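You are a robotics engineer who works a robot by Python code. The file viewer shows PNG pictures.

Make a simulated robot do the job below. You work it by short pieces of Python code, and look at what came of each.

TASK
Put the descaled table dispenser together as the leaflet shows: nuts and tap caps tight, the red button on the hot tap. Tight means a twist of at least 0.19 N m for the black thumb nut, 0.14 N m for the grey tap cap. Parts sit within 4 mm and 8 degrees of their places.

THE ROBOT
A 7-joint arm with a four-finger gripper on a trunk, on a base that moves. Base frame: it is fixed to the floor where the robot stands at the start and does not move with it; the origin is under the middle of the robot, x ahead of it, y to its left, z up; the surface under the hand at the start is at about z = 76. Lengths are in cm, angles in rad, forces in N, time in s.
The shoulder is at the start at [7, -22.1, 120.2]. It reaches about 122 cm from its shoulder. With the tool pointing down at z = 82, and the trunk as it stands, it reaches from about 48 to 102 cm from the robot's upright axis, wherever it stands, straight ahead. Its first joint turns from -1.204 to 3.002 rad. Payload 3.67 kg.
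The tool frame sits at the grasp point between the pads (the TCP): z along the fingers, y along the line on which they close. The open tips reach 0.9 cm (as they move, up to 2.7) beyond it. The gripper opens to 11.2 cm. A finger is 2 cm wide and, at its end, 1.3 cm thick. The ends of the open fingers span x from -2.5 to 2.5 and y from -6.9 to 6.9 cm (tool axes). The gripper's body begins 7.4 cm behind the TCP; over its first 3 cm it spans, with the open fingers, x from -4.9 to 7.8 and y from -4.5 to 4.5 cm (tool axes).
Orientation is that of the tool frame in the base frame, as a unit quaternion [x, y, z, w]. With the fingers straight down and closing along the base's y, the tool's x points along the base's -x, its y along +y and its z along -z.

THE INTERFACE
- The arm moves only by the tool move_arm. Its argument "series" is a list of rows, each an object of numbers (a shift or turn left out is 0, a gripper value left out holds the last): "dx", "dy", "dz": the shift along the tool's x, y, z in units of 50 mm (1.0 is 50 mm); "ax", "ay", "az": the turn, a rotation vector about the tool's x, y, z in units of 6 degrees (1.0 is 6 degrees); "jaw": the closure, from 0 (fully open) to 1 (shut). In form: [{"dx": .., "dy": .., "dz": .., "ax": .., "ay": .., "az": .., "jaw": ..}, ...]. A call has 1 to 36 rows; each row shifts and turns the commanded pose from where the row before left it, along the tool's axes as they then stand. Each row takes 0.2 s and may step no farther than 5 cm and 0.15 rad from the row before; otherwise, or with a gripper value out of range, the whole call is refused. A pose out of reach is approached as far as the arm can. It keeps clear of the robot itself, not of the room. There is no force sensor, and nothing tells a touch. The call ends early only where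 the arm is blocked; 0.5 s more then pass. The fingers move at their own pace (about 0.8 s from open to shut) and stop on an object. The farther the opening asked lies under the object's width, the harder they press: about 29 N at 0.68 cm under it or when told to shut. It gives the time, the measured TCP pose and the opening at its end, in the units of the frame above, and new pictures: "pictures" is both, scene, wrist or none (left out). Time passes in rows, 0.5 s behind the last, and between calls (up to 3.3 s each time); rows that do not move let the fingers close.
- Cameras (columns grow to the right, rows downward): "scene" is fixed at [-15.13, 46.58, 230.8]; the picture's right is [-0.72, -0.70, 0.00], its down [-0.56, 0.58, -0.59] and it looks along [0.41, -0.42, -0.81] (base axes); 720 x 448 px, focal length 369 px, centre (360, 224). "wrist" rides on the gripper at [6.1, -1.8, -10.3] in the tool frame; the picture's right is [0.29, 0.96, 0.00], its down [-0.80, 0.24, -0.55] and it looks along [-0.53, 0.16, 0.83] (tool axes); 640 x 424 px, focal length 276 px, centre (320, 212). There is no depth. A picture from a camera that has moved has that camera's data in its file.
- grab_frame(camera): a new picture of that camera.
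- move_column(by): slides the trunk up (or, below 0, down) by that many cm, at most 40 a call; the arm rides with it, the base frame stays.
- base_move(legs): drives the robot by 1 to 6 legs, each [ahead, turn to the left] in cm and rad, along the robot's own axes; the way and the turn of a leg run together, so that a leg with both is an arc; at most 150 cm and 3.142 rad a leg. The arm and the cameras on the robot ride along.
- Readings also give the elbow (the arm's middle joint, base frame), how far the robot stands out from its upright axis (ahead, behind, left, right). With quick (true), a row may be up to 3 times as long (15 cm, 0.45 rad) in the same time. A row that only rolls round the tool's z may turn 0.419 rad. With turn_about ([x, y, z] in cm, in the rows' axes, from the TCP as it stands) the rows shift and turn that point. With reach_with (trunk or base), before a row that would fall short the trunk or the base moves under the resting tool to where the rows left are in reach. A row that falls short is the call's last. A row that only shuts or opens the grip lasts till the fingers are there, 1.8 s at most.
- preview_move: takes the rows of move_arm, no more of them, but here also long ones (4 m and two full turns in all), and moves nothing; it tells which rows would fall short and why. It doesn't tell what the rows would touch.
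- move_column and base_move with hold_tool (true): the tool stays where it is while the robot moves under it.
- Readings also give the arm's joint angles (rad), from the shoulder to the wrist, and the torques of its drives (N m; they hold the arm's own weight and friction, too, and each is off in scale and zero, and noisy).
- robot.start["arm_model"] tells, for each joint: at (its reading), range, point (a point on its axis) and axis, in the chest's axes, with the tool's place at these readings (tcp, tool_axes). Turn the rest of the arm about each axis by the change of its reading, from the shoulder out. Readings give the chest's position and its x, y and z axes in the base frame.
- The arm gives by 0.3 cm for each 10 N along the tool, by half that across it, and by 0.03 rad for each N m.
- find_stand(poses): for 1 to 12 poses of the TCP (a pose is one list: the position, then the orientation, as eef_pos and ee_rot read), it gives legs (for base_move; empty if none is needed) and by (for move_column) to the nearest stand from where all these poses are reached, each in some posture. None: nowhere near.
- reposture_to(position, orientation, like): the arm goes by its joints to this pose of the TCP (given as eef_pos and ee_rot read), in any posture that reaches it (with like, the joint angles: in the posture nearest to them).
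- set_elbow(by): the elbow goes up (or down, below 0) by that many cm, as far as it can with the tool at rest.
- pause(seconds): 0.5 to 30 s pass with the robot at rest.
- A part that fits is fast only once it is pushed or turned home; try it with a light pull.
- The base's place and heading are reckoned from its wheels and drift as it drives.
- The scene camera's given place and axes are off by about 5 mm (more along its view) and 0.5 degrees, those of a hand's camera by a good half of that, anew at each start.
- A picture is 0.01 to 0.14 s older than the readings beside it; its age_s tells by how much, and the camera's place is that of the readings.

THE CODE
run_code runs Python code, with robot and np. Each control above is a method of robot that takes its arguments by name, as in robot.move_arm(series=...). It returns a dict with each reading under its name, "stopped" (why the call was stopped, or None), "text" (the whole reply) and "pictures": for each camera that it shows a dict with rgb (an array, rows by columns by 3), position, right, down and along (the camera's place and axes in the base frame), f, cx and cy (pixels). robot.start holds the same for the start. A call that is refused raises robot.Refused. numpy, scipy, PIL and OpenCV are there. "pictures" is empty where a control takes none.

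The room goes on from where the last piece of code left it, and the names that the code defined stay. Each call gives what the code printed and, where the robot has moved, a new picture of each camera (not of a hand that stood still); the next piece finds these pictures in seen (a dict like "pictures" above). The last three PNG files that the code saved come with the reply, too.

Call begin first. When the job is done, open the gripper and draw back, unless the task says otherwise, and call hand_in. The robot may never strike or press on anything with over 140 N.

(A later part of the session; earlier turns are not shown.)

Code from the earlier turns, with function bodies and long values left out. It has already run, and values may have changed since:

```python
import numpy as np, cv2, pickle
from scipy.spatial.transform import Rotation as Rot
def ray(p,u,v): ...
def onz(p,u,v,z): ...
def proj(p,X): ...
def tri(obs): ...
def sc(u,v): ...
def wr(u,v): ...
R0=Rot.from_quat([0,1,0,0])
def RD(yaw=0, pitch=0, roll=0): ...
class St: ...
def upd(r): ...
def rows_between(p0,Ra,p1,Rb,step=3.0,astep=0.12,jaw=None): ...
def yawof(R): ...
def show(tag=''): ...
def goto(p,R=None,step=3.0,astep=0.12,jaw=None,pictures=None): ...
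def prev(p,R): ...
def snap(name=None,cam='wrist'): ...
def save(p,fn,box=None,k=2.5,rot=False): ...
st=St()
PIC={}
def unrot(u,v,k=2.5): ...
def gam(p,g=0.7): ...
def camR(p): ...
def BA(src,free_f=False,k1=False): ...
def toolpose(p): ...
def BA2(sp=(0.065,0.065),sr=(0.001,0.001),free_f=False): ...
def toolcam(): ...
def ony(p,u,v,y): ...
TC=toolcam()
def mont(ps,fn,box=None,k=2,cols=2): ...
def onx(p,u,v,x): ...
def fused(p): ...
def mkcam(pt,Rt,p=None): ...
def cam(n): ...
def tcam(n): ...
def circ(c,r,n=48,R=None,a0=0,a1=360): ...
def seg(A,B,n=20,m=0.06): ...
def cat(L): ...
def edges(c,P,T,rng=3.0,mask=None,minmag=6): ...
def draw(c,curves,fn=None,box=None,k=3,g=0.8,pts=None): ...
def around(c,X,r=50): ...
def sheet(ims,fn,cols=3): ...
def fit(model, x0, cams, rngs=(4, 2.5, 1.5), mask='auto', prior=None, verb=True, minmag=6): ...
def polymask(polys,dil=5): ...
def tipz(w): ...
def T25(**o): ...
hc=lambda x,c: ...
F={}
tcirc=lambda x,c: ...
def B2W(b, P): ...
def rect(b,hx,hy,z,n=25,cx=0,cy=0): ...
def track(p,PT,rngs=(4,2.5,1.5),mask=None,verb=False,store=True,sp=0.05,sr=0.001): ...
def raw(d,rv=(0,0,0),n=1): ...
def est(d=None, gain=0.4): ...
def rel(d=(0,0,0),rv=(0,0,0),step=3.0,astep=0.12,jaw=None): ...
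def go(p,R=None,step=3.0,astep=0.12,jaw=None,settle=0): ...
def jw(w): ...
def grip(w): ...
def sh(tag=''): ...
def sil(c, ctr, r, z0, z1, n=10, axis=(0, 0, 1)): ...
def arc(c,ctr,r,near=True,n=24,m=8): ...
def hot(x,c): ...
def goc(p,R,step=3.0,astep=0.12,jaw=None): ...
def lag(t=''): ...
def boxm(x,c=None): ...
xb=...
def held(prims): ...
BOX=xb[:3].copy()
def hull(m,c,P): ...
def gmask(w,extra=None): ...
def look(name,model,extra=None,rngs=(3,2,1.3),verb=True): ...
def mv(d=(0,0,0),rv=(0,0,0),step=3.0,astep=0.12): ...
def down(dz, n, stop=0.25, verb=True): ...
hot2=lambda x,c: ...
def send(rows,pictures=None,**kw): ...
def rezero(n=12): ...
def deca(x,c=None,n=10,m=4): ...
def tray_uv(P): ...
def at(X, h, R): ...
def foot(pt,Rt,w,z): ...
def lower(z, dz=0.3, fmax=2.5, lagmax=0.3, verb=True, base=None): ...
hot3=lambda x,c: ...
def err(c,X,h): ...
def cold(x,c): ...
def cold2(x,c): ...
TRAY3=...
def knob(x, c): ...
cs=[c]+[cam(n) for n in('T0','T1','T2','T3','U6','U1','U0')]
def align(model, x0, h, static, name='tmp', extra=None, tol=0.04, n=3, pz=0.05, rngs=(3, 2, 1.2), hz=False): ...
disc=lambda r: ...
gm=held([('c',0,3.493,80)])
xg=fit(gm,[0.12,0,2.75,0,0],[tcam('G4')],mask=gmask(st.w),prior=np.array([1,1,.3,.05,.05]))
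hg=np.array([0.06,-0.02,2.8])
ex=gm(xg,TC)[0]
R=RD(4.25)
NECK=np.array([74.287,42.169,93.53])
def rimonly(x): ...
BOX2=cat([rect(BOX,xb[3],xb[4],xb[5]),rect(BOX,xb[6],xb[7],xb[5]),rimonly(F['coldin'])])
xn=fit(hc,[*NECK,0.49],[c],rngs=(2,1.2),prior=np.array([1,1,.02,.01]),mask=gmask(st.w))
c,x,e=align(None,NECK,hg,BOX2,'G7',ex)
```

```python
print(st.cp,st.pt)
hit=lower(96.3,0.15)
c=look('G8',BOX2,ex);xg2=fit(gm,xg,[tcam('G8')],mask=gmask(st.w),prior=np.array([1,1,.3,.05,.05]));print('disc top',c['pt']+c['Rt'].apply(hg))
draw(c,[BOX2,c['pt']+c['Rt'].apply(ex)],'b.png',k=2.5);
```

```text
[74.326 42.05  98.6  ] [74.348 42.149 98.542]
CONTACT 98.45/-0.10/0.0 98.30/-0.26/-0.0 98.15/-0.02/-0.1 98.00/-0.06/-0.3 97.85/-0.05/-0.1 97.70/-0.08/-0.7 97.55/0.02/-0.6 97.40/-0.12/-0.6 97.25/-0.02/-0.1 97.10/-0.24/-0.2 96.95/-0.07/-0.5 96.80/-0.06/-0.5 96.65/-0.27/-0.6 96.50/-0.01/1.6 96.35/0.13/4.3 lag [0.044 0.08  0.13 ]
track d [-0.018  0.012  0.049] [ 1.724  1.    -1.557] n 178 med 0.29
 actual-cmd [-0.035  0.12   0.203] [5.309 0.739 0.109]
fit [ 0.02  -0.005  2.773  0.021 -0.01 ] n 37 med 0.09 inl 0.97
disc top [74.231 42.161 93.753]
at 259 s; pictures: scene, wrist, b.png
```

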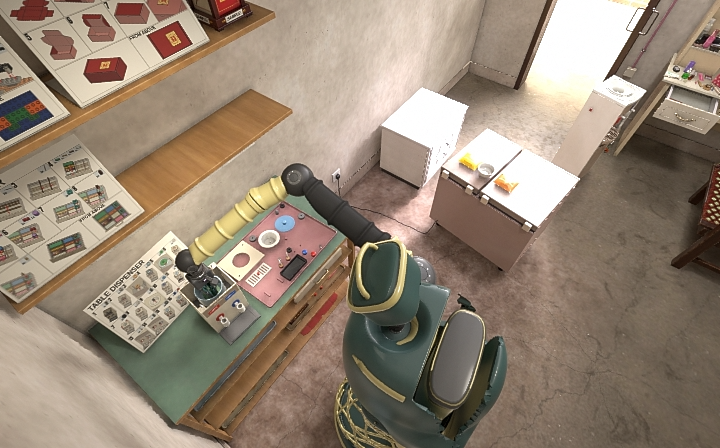

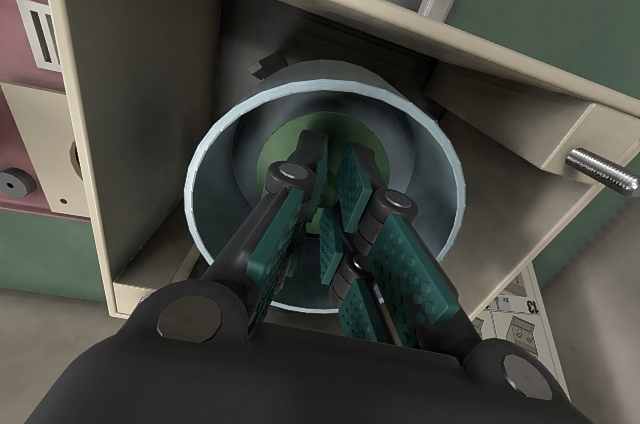

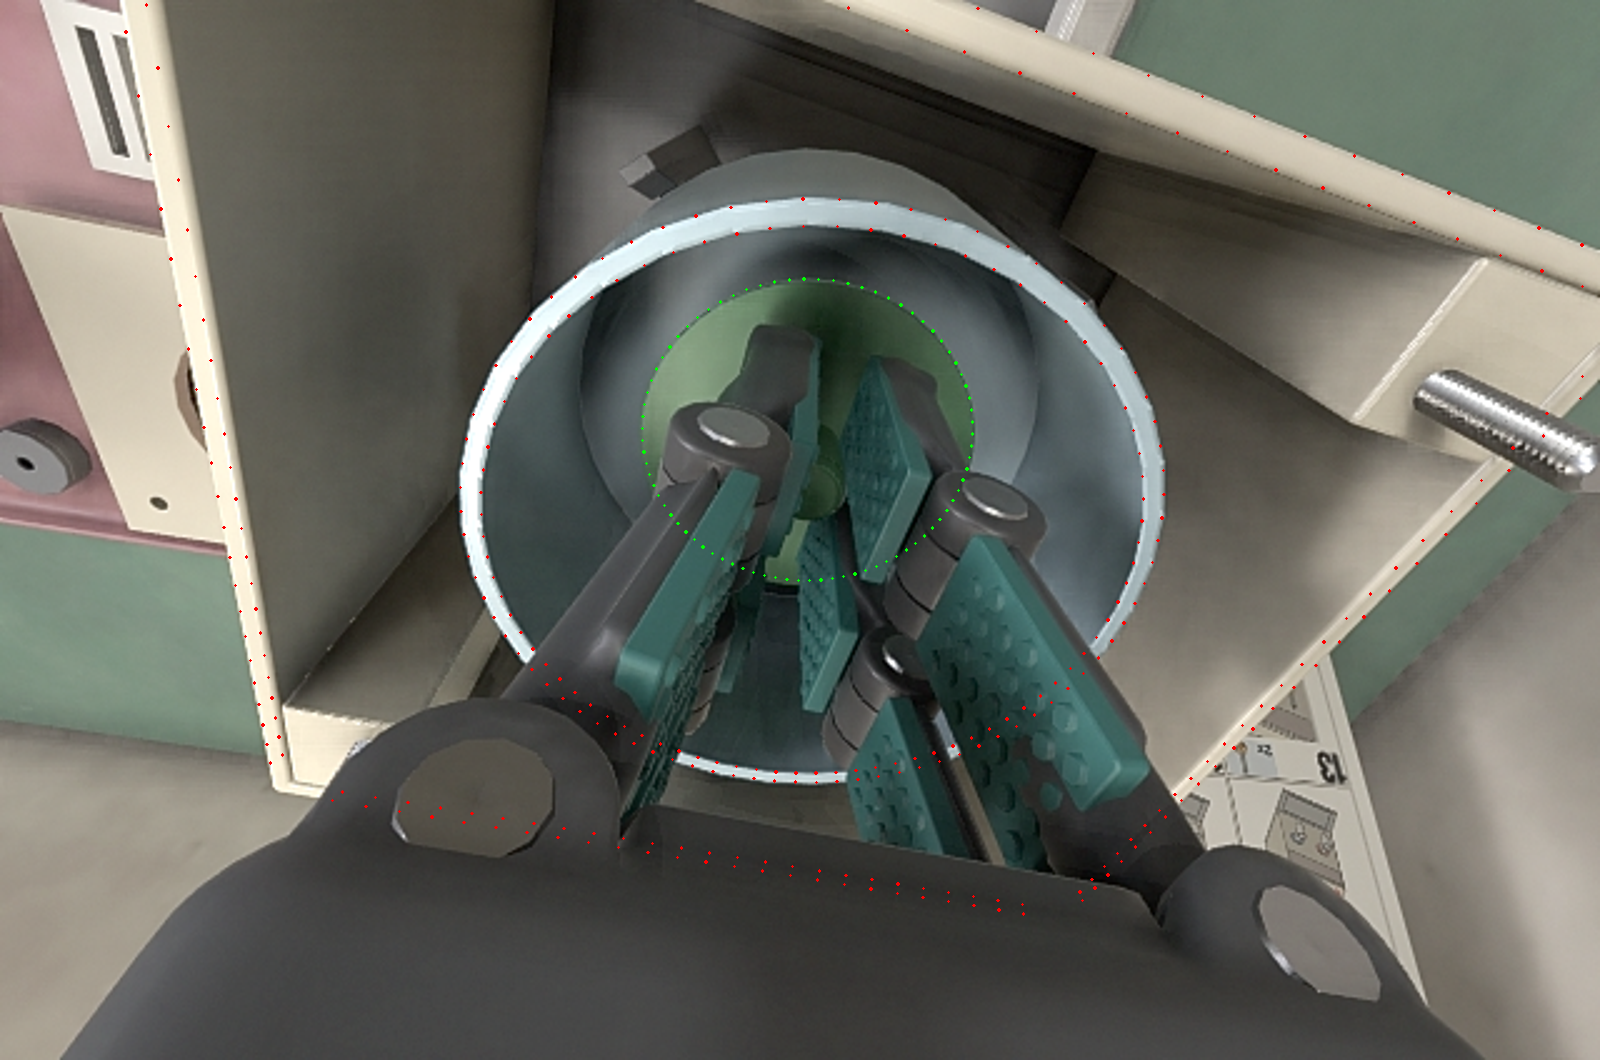

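```python
mv([0,0,-0.2]);print(st.p,st.cp,st.base-st.tau[0]);mv([0,0,0.45]);grip(2.6);mv([0,0,7],step=2);grip(11.2)
c=look('G9',BOX2);x=fit(tcirc,[74.28,42.17,93.8,3.493,0,0],[c],prior=np.array([1,1,.5,.01,.1,.1]))
draw(c,[BOX2,tcirc(x,0)],'a.png',k=2.5)
# studs, from two sides
goc([72,42,107],RD(4.25));look('S0',BOX2)
goc([75,41,107],RD(60));look('S1',BOX2)
goc([76,42,107],RD(120),astep=0.14);look('S2',BOX2)
goc([77,42,107],RD(184.25),astep=0.14);look('S3',BOX2)
sheet([draw(cam(n),[],box=around(cam(n),X,30),k=6) for X in([68.28,48.26,99.7],[80.4,36.02,99.7]) for n in('S0','S1','S2','S3')],'b.png',4)
```

```text
[74.38 42.13 96.48] [74.326 42.05  96.15 ] 7.060000000000002
track d [ 0.006 -0.051  0.033] [ 0.398  1.227 -1.407] n 275 med 0.16
 actual-cmd [ 0.002  0.117 -0.028] [1.829 1.503 0.115]
fit [74.324 42.174 93.744  3.493  0.001 -0.008] n 66 med 0.06 inl 0.98
track d [-0.045 -0.039 -0.013] [ 0.2   -0.028 -0.555] n 318 med 0.11
 actual-cmd [-0.013  0.084 -0.055] [ 2.143 -1.424  0.099]
track d [0.054 0.008 0.005] [ 0.186 -0.074 -1.405] n 328 med 0.14
 actual-cmd [-0.085  0.261 -0.038] [-3.129  1.806 -5.508]
track d [-0.113 -0.059  0.061] [ 0.694  0.347 -0.389] n 334 med 0.19
 actual-cmd [-0.097  0.175 -0.039] [-1.623  2.378 -0.987]
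track d [-0.11  -0.066  0.001] [-0.086 -0.229  2.106] n 317 med 0.13
 actual-cmd [-0.103  0.074 -0.029] [-0.407  3.606  1.95 ]
at 270 s; pictures: scene, wrist, a.png, b.png
```

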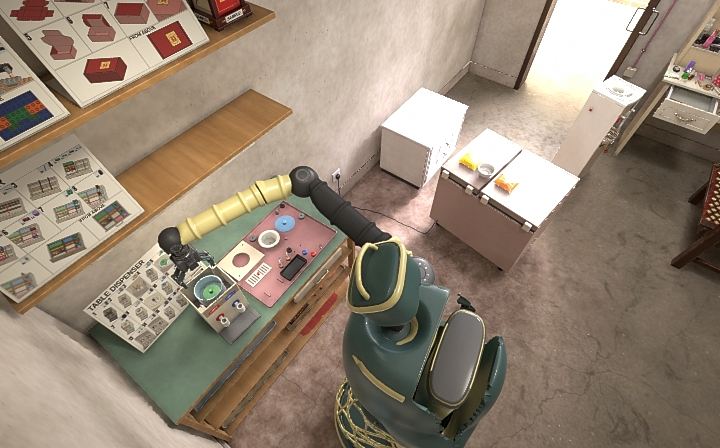

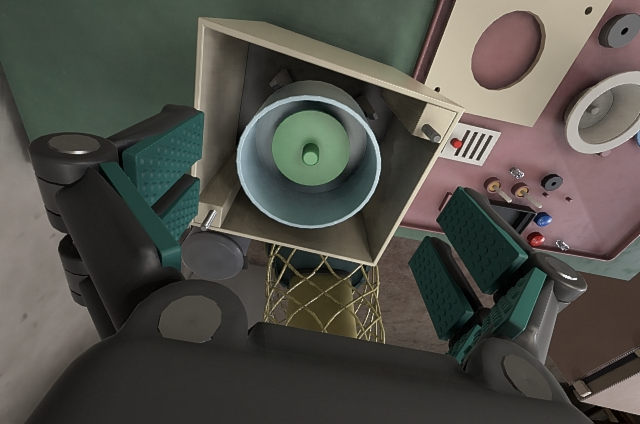

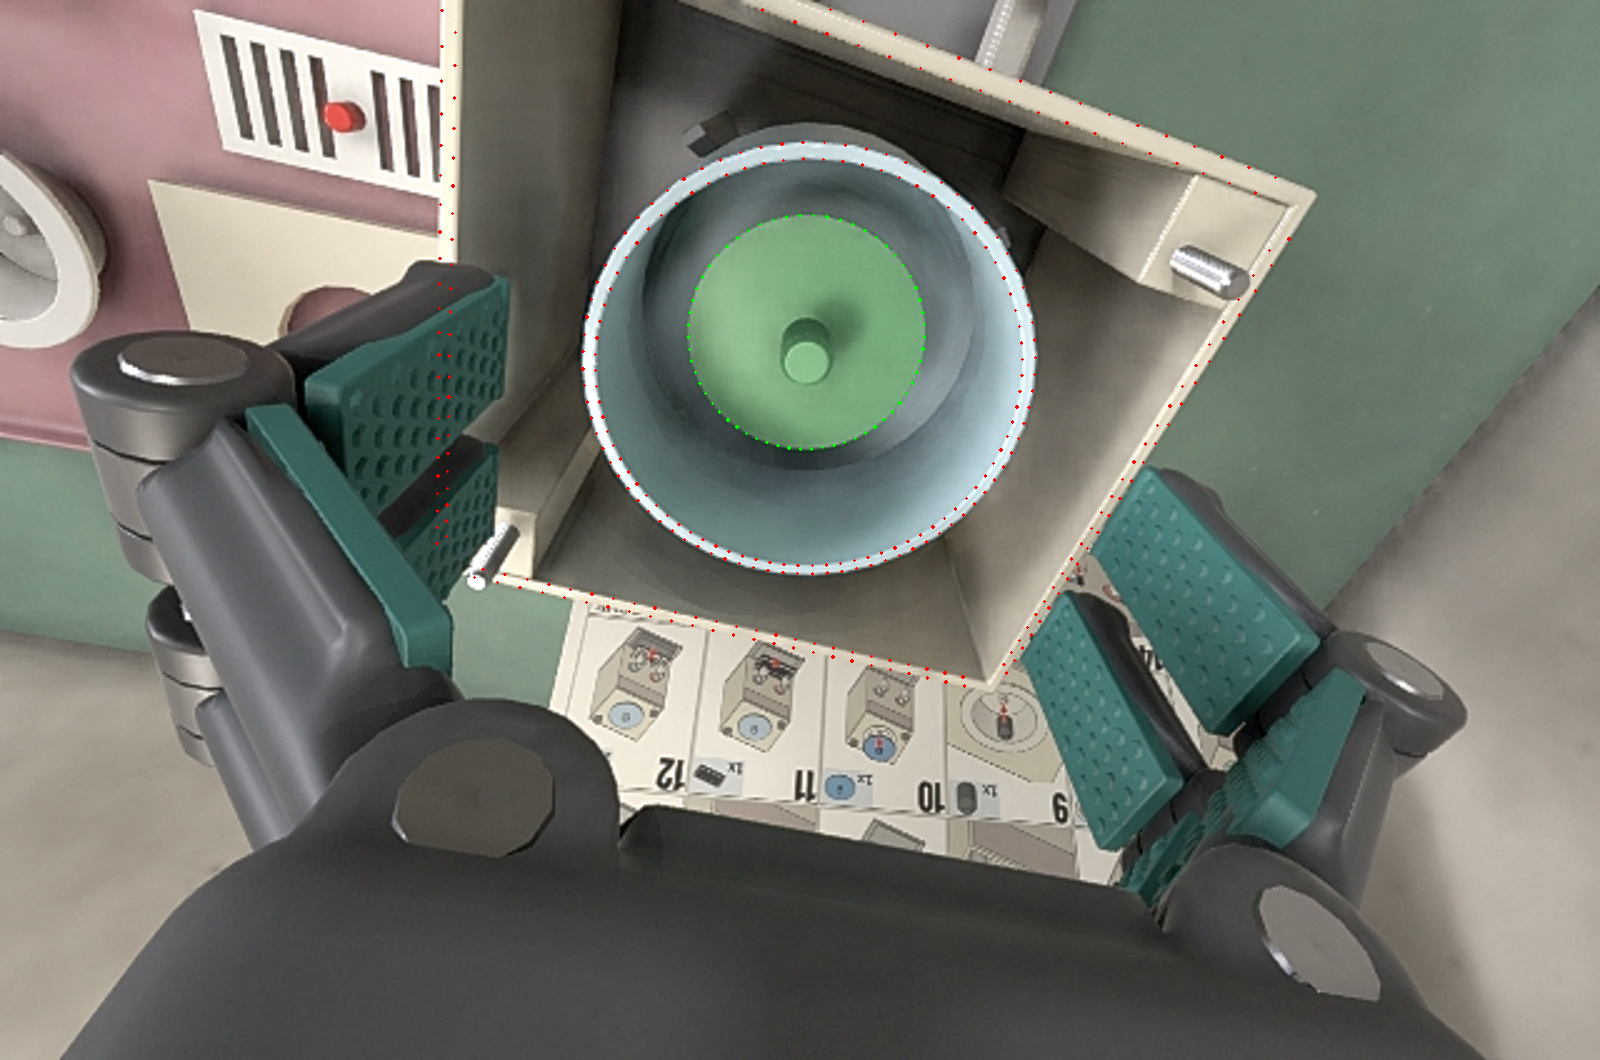

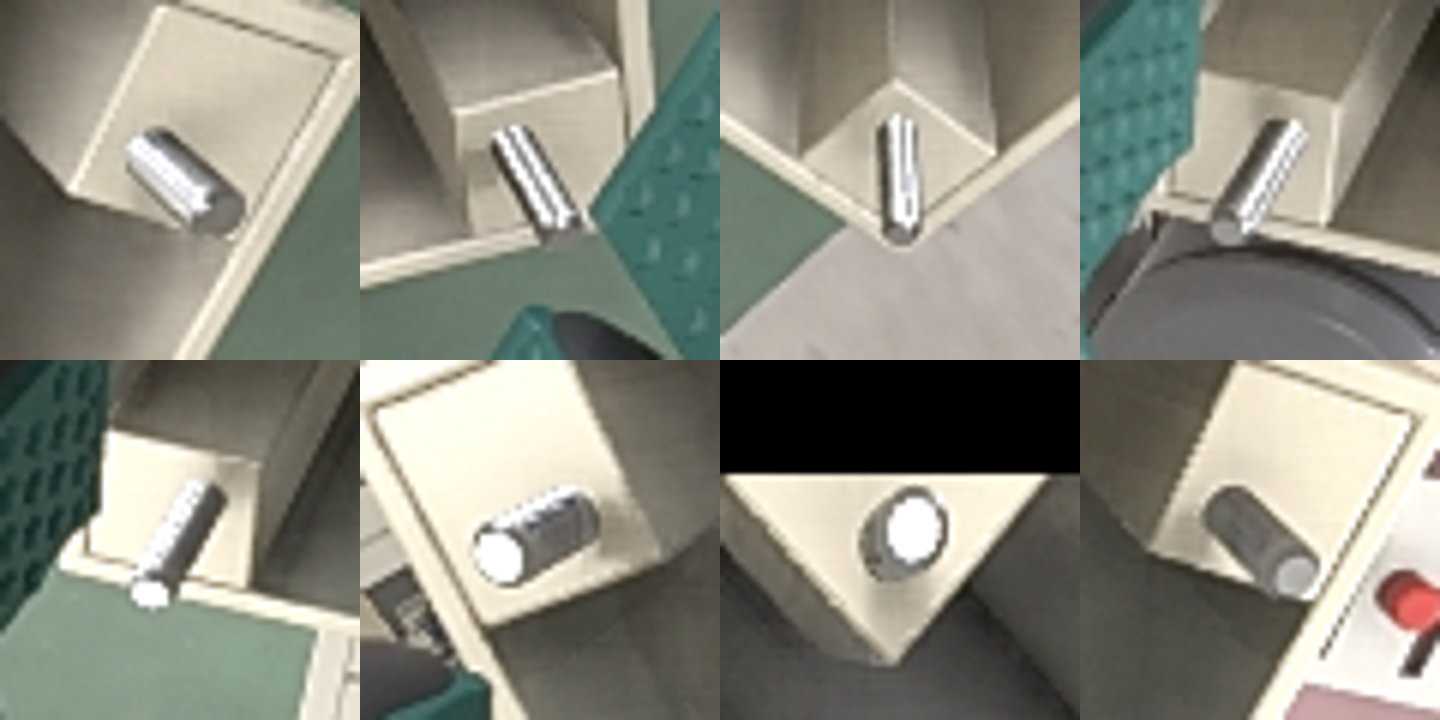

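```python
CS=[cam(n) for n in('S0','S1','S2','S3','G9','D4','D2','D0','D3','H11')]
def stud(x,c): return cat([circ(x[:3],x[3],16),sil(c,x,x[4],x[5],x[2]-0.12,10),arc(c,[x[0],x[1],x[5]],x[4],True,8)])
F['sF']=fit(stud,[68.28,48.26,100.75,0.21,0.29,98.62],CS,rngs=(2,1.5,1))
F['sB']=fit(stud,[80.4,36.02,100.75,0.21,0.29,98.62],CS,rngs=(2,1.5,1))
sheet([draw(c,[stud(F[k],c)],box=around(c,[F[k][0],F[k][1],99.7],30),k=6) for k in('sF','sB') for c in CS[:4]],'b.png',4)
goc([76,25,108],RD(99.5),astep=0.14);goc([88,15,96],RD(99.5));
TRAY3=cat([hc(F[k],0) for k in('cuprim','cupin','lid')]+[rect(F['grid'][:3],*F['grid'][3:]),rect(F['plate'][:3],*F['plate'][3:])])
goc([88,18,88],RD(99.5));look('P0',TRAY3)
goc([88,20,92],RD(9.5),astep=0.14);goc([84,21,87],RD(9.5));look('P1',TRAY3)
save(gam(PIC['P0']),'a.png');save(gam(PIC['P1']),'c.png')
```

```text
fit [ 68.261  48.343 100.692   0.267   0.26   98.593] n 431 med 0.27 inl 0.84
fit [ 80.407  36.021 100.817   0.202   0.288  98.679] n 374 med 0.21 inl 0.95
track d [ 0.063 -0.014  0.017] [-0.629 -0.594  0.408] n 155 med 0.12
 actual-cmd [-0.02   0.181  0.012] [-3.351  1.716 -2.969]
track d [ 0.07  -0.043  0.042] [ 0.068  1.674 -2.996] n 149 med 0.12
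 actual-cmd [-0.02   0.197 -0.165] [-1.592 -1.983 -4.024]
at 280 s; pictures: scene, wrist, b.png, a.png, c.png
```

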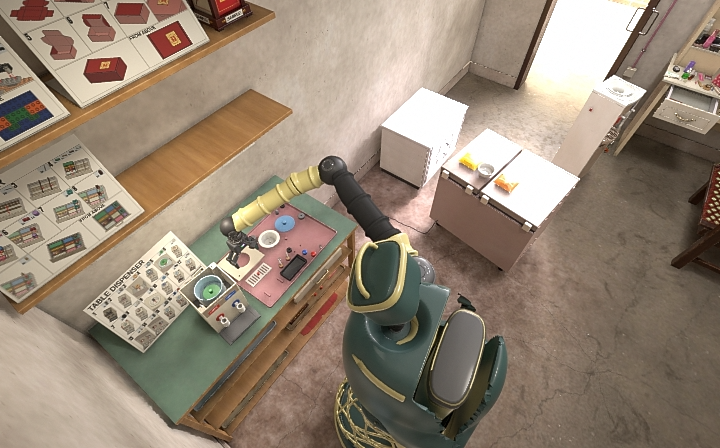

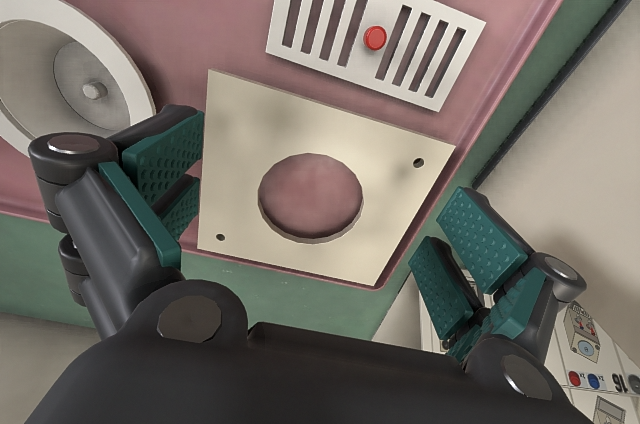

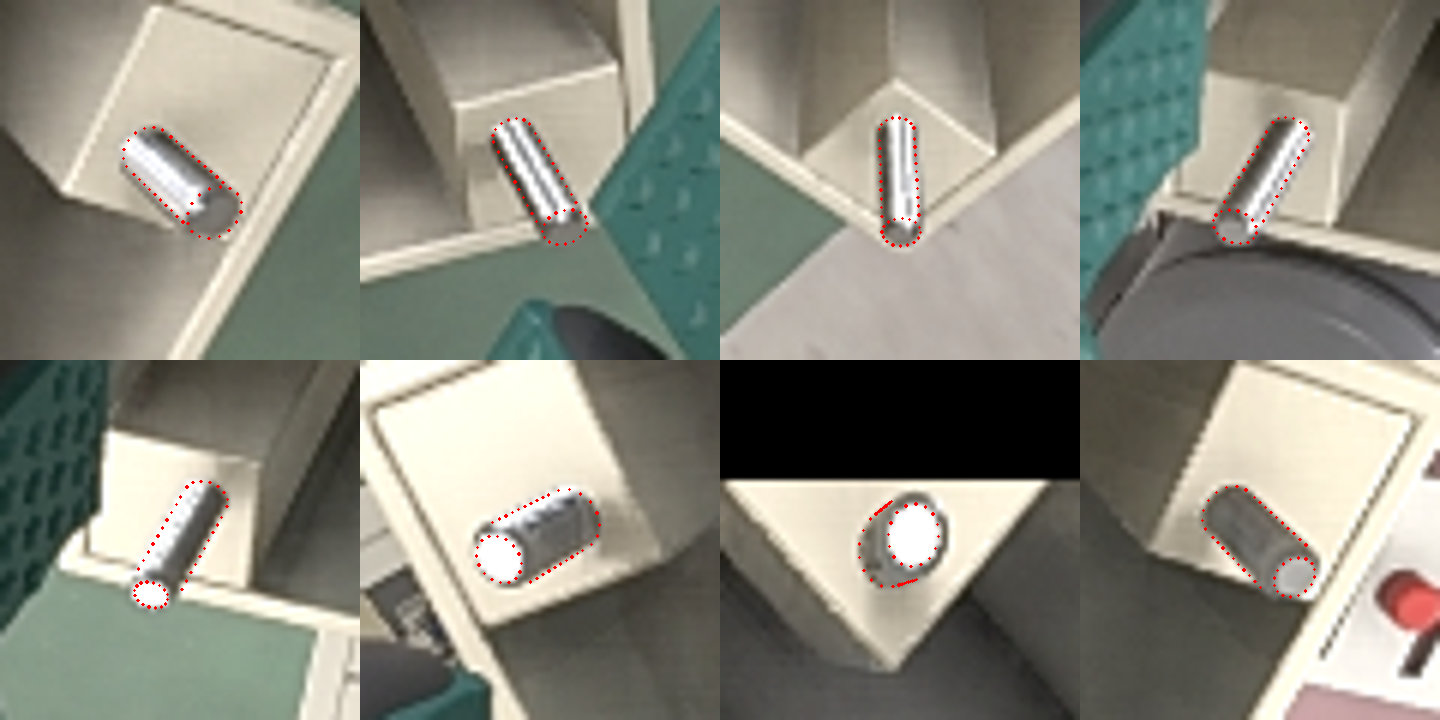

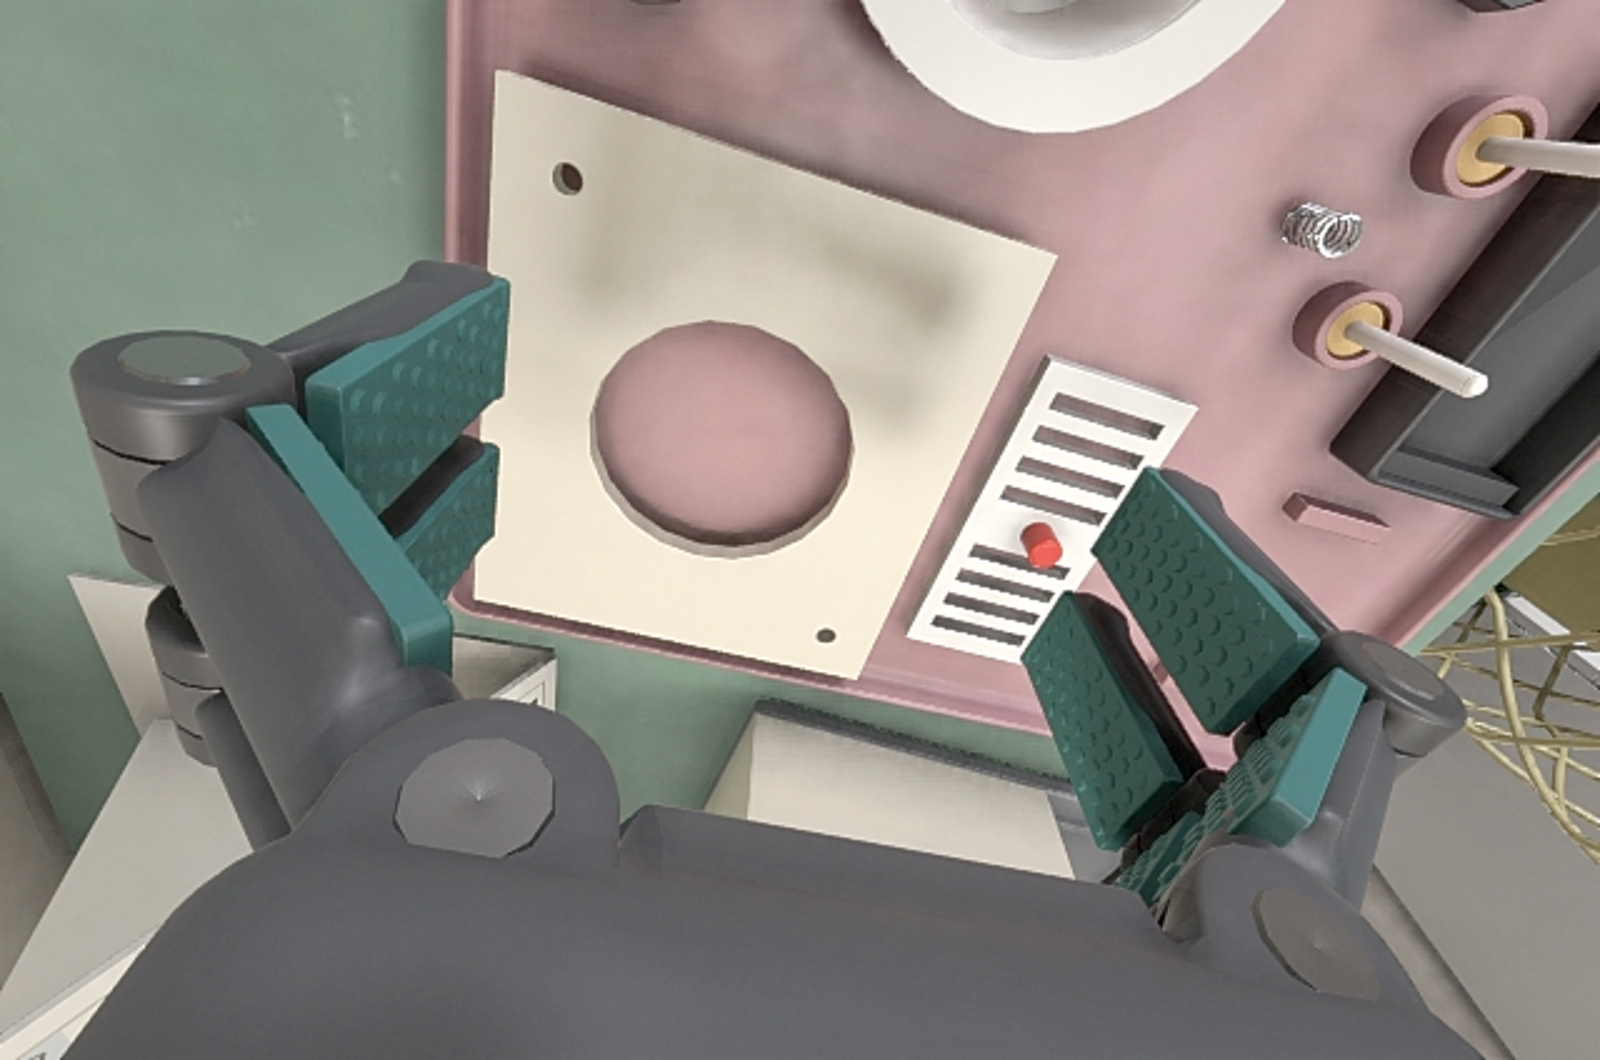

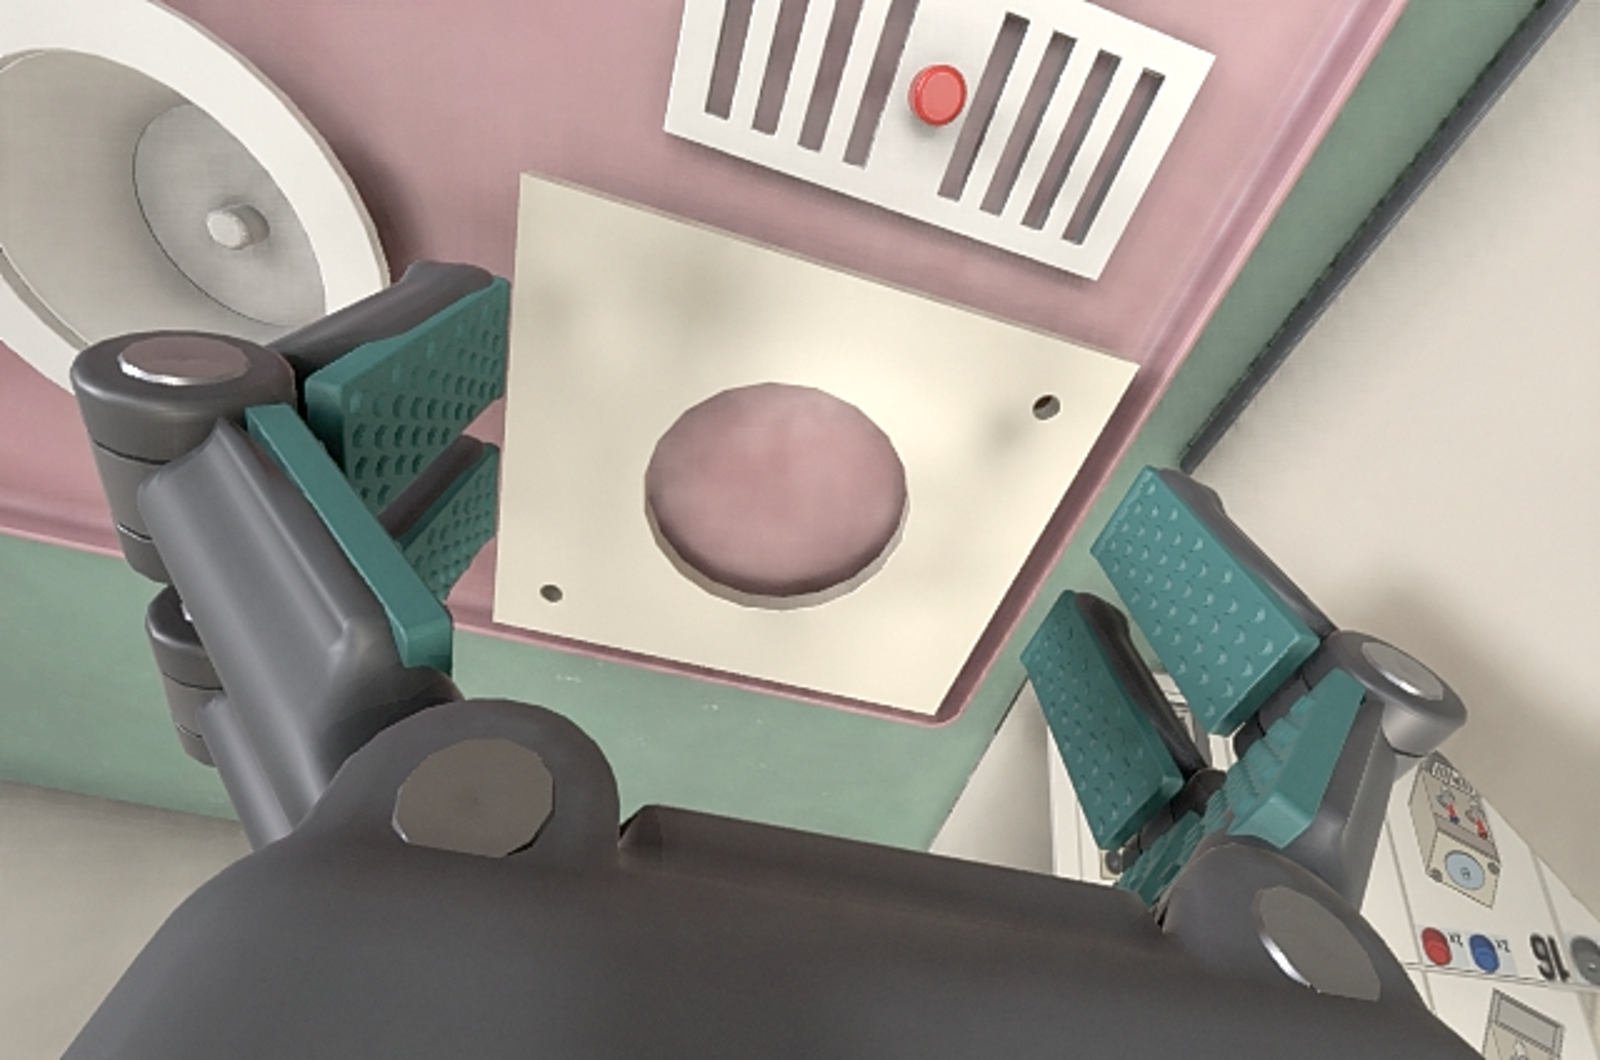

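```python
CP=[cam(n) for n in('P0','P1','T0','U0','U8','H0','H1','T5','U1')]
def plate(x,c):
    b=x[:3];z=x[3]
    return cat([rect(b,x[4],x[5],z),circ(B2W(b,[x[6],x[7],z]),x[8],48),circ(B2W(b,[x[9],x[10],z]),x[13],16),circ(B2W(b,[x[11],x[12],z]),x[13],16),arc(c,B2W(b,[x[6],x[7],z-x[14]]),x[8],False,20,50)])
x=fit(plate,[88.86,22.52,0.166,78.41,7.52,8.52,0,0,3.95,-5.62,6.57,5.62,-6.57,0.38,0.5],CP,rngs=(2.5,1.5,1.2));F['pl']=x
draw(CP[0],[plate(x,CP[0])],'a.png',box=(170,10,440,290),k=4.5)
def W2B(b,P):
    d=np.array(P[:2])-b[:2];return np.array([d[0]*np.cos(b[2])+d[1]*np.sin(b[2]),-d[0]*np.sin(b[2])+d[1]*np.cos(b[2])])
print(W2B(BOX,F['sF']),W2B(BOX,F['sB']),BOX)
```

```text
fit [88.859 22.519  0.167 78.408  7.516  8.527 -0.017 -0.029  4.223 -5.616  6.586  5.585 -6.625  0.37   0.754] n 1339 med 0.10 inl 0.99
[-5.604  6.604] [ 5.594 -6.586] [74.34  42.174  0.074]
at 280 s; pictures: a.png
```

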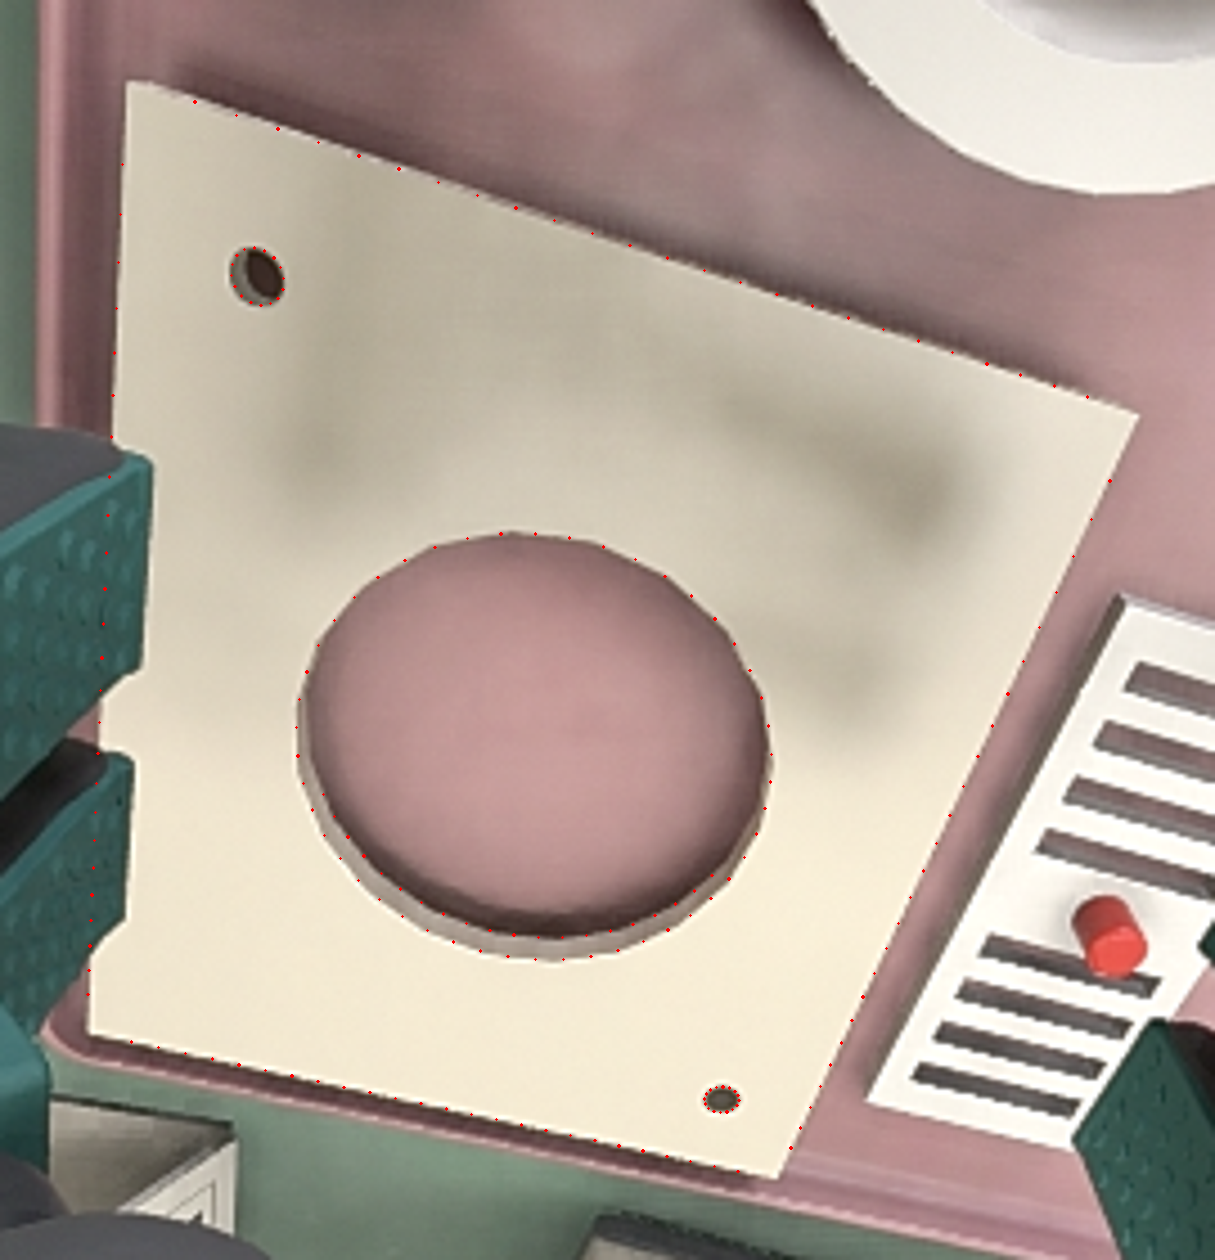

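```python
PL=F['pl'].copy();R=RD(np.degrees(PL[2]))
grip(6.2);G_=B2W(PL[:3],[0,-5.96,78.41])
goc(at([G_[0],G_[1]-0.18,80.5],[0.08,0,2.5],R),R)
c,x,e=align(None,G_,[0.08,0,4.6],TRAY3,'P2')
print('yaw',yawof(c['Rt']),np.degrees(PL[2]))
hit=lower(80.25,0.35)
c,x,e=align(None,G_,[0.08,0,1.8],TRAY3,'P3',tol=0.07,n=1)
print(grip(5.4),grip(4.3));snap('P4');mv([0,0,1.5],step=0.5);snap('P5')
def plt_(x,c):
    Rp=Rot.from_rotvec(x[3:6])*R0;b=np.zeros(3)
    P,T=cat([rect(b,7.516,8.527,0,30),circ([0,0,0],4.223,48),circ([-5.6,6.6,0],0.37,16),circ([5.6,-6.6,0],0.37,16)])
    return Rp.apply(P)+x[:3],Rp.apply(T)
for n in('P4','P5'): xp=fit(plt_,[0.08,5.96,1.8,0,0,0],[tcam(n)],mask=gmask(st.w),rngs=(5,3,2,1.2))
draw(tcam('P5'),[plt_(xp,TC)],'a.png',k=2.5);
```

```text
target [89.85  16.642 78.41 ] target-held [ 0.029 -0.032  0.175] tilt [0.    0.001]
yaw 9.282522732272419 9.57481303009812
free 82.65/-0.11/0.0 82.30/-0.04/-1.2 81.95/-0.09/1.7 81.60/-0.16/0.6 81.25/-0.00/0.9 80.90/-0.08/-0.6 80.55/-0.07/-0.5 80.25/-0.07/0.6 lag [-0.009  0.124 -0.07 ]
  target [89.85  16.642 78.41 ] target-held [0.03  0.057 0.044] tilt [ 0.002 -0.   ]
5.43 4.96
fit [ 0.017  6.017  1.83  -0.005 -0.004  0.002] n 106 med 0.10 inl 0.95
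fit [ 0.016  6.018  1.833 -0.005 -0.004  0.002] n 106 med 0.09 inl 0.94
at 290 s; pictures: scene, wrist, a.png
```

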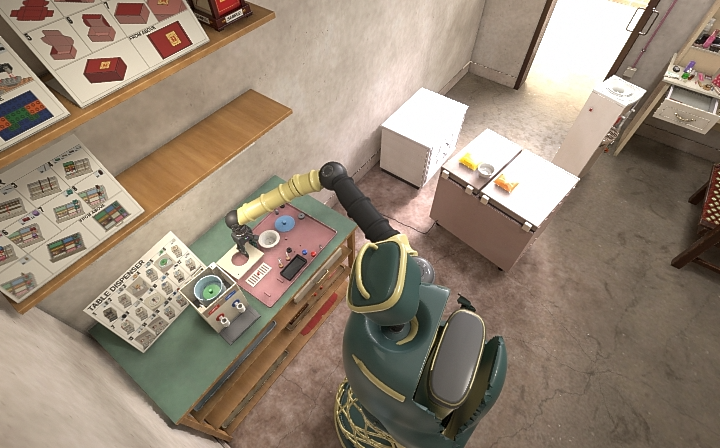

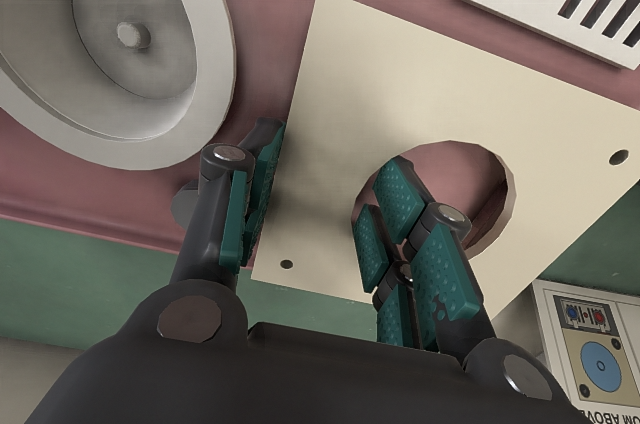

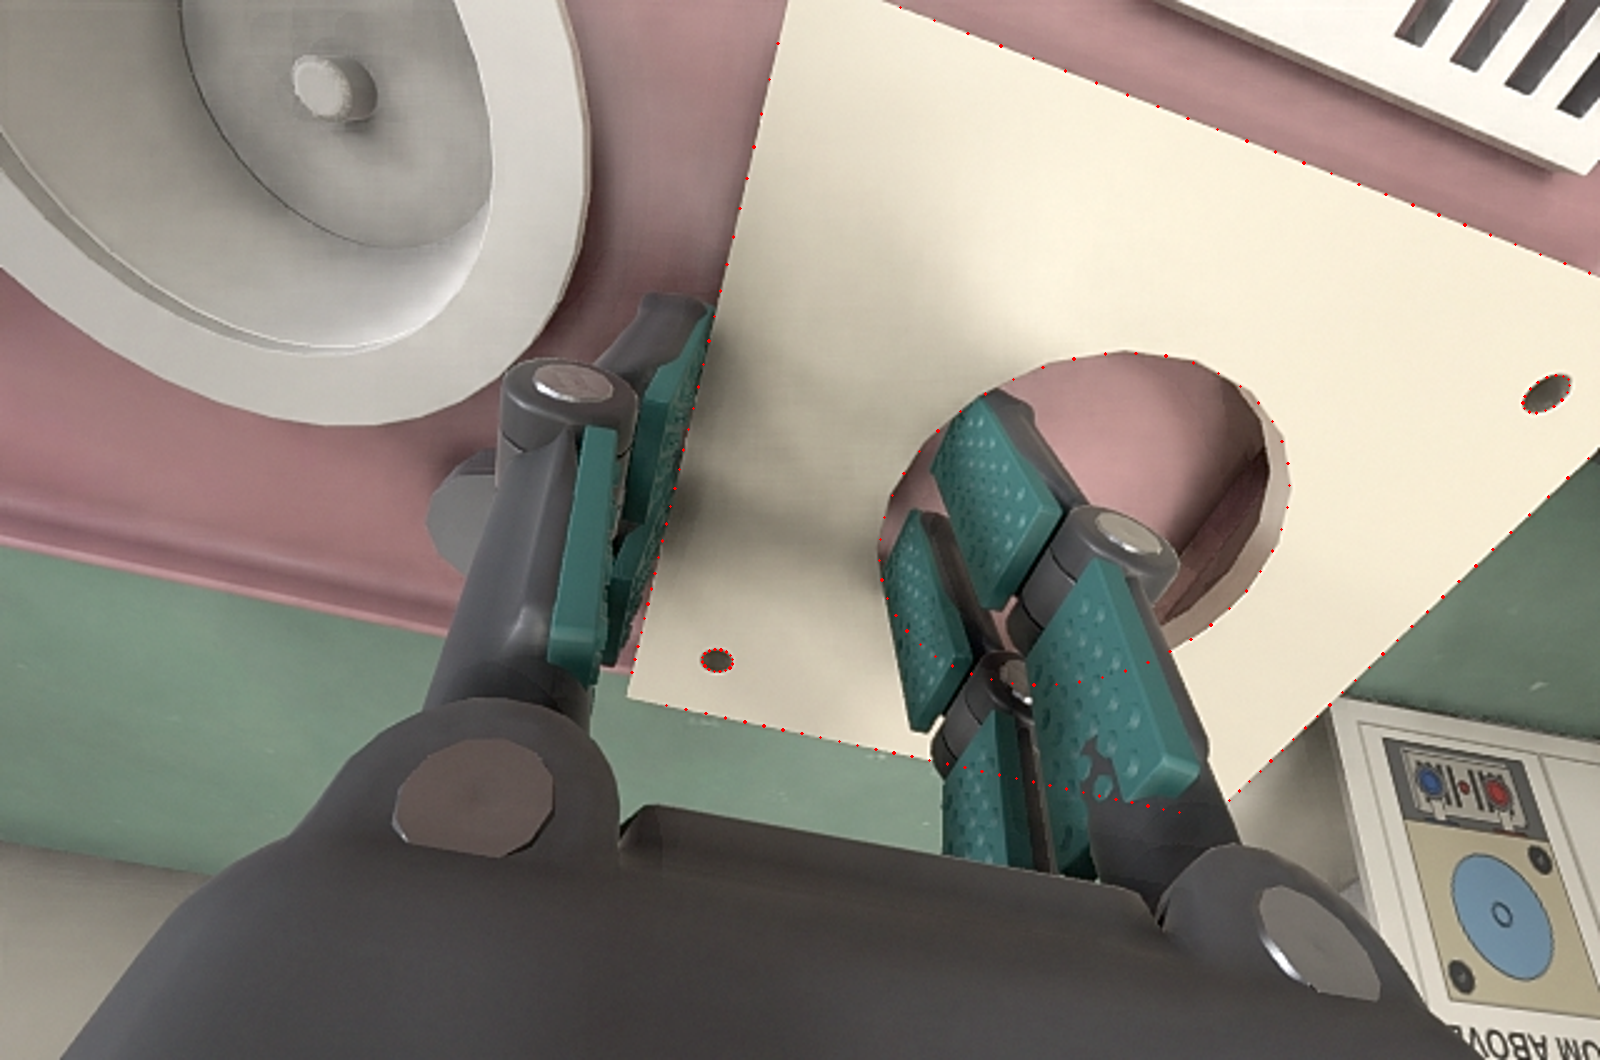

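```python
mv([0,0,8]);goc([78,12,104],R,step=2.5);goc([77,18,107],R)
Rp=Rot.from_rotvec(xp[3:6])*R0
Rbox=Rot.from_euler('z',BOX[2]);R=Rbox*Rp.inv();print(yawof(R))
CB=(F['sF'][:2]+F['sB'][:2])/2;print(CB, np.degrees(np.arctan2(*(F['sF'][:2]-F['sB'][:2])[::-1])-np.arctan2(6.6,-5.6)))
goc(at([CB[0],CB[1]-0.1,105.5],xp[:3],R),R,step=2.5)
F['baf']=np.array([74.324,42.174,93.744])
def platemask(xp,w):
    Rp=Rot.from_rotvec(xp[3:6])*R0;m=np.zeros((424,640),np.uint8)
    hull(m,TC,Rp.apply([[a*7.6,b*8.6,z] for a in(1,-1) for b in(1,-1) for z in(0,-0.8)])+xp[:3]);m=cv2.dilate(m,np.ones((5,5),np.uint8))
    h1=np.zeros_like(m);h2=h1.copy();hull(h1,TC,Rp.apply(circ([0,0,0],4.05)[0])+xp[:3]);hull(h2,TC,Rp.apply(circ([0,0,-0.8],4.05)[0])+xp[:3])
    return ((m>0)&~((h1>0)&(h2>0)))|gmask(w)
TAPS=cat([circ(B2W(BOX,[xb[11],sy*xb[12],xb[13]]),xb[14],24) for sy in(1,-1)]+[circ(B2W(BOX,[xb[11],sy*xb[12],xb[13]-0.12]),xb[15],24) for sy in(1,-1)])
GRID=rect(F['grid'][:3],*F['grid'][3:])
BOX3=cat([BOX2,circ(F['baf'],3.493,60),TAPS,GRID,hc(F['cuprim'],0),hc(F['cupin'],0)])
def lookp(name):
    p=snap(name);st.pt,st.Rt=track(p,BOX3,rngs=(3,2,1.3),mask=platemask(xp,p['w']),verb=True);c=cam(p)
    x=fit(plt_,xp,[tcam(p)],mask=gmask(st.w),rngs=(2,1.2))
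    Rw=c['Rt']*Rot.from_rotvec(x[3:6])*R0;o=c['pt']+c['Rt'].apply(x[:3])
    eF=F['sF'][:3]-(o+Rw.apply([-5.6,6.6,0]));eB=F['sB'][:3]-(o+Rw.apply([5.6,-6.6,0]))
    er=(Rbox*Rw.inv()).as_rotvec();print(' eF',eF,'eB',eB,'rot',er*1000,'act-cmd',c['pt']-st.cp)
    return c,eF,eB,er,o
c,eF,eB,er,o=lookp('P6')
draw(c,[BOX3,stud(F['sF'],c),stud(F['sB'],c)],'a.png',k=2.5);
```

```text
4.351989849234432
[74.334 42.182] 4.270903730300109
track d [ 0.012 -0.14  -0.003] [2.186 0.922 0.125] n 231 med 0.20
fit [ 0.015  6.02   1.834 -0.005 -0.004  0.002] n 105 med 0.10 inl 0.96
 eF [ 0.092 -0.158 -4.868] eB [ 0.074 -0.162 -4.738] rot [-0.111 -0.342 -1.115] act-cmd [-0.077  0.258  0.056]
at 296 s; pictures: scene, wrist, a.png
```

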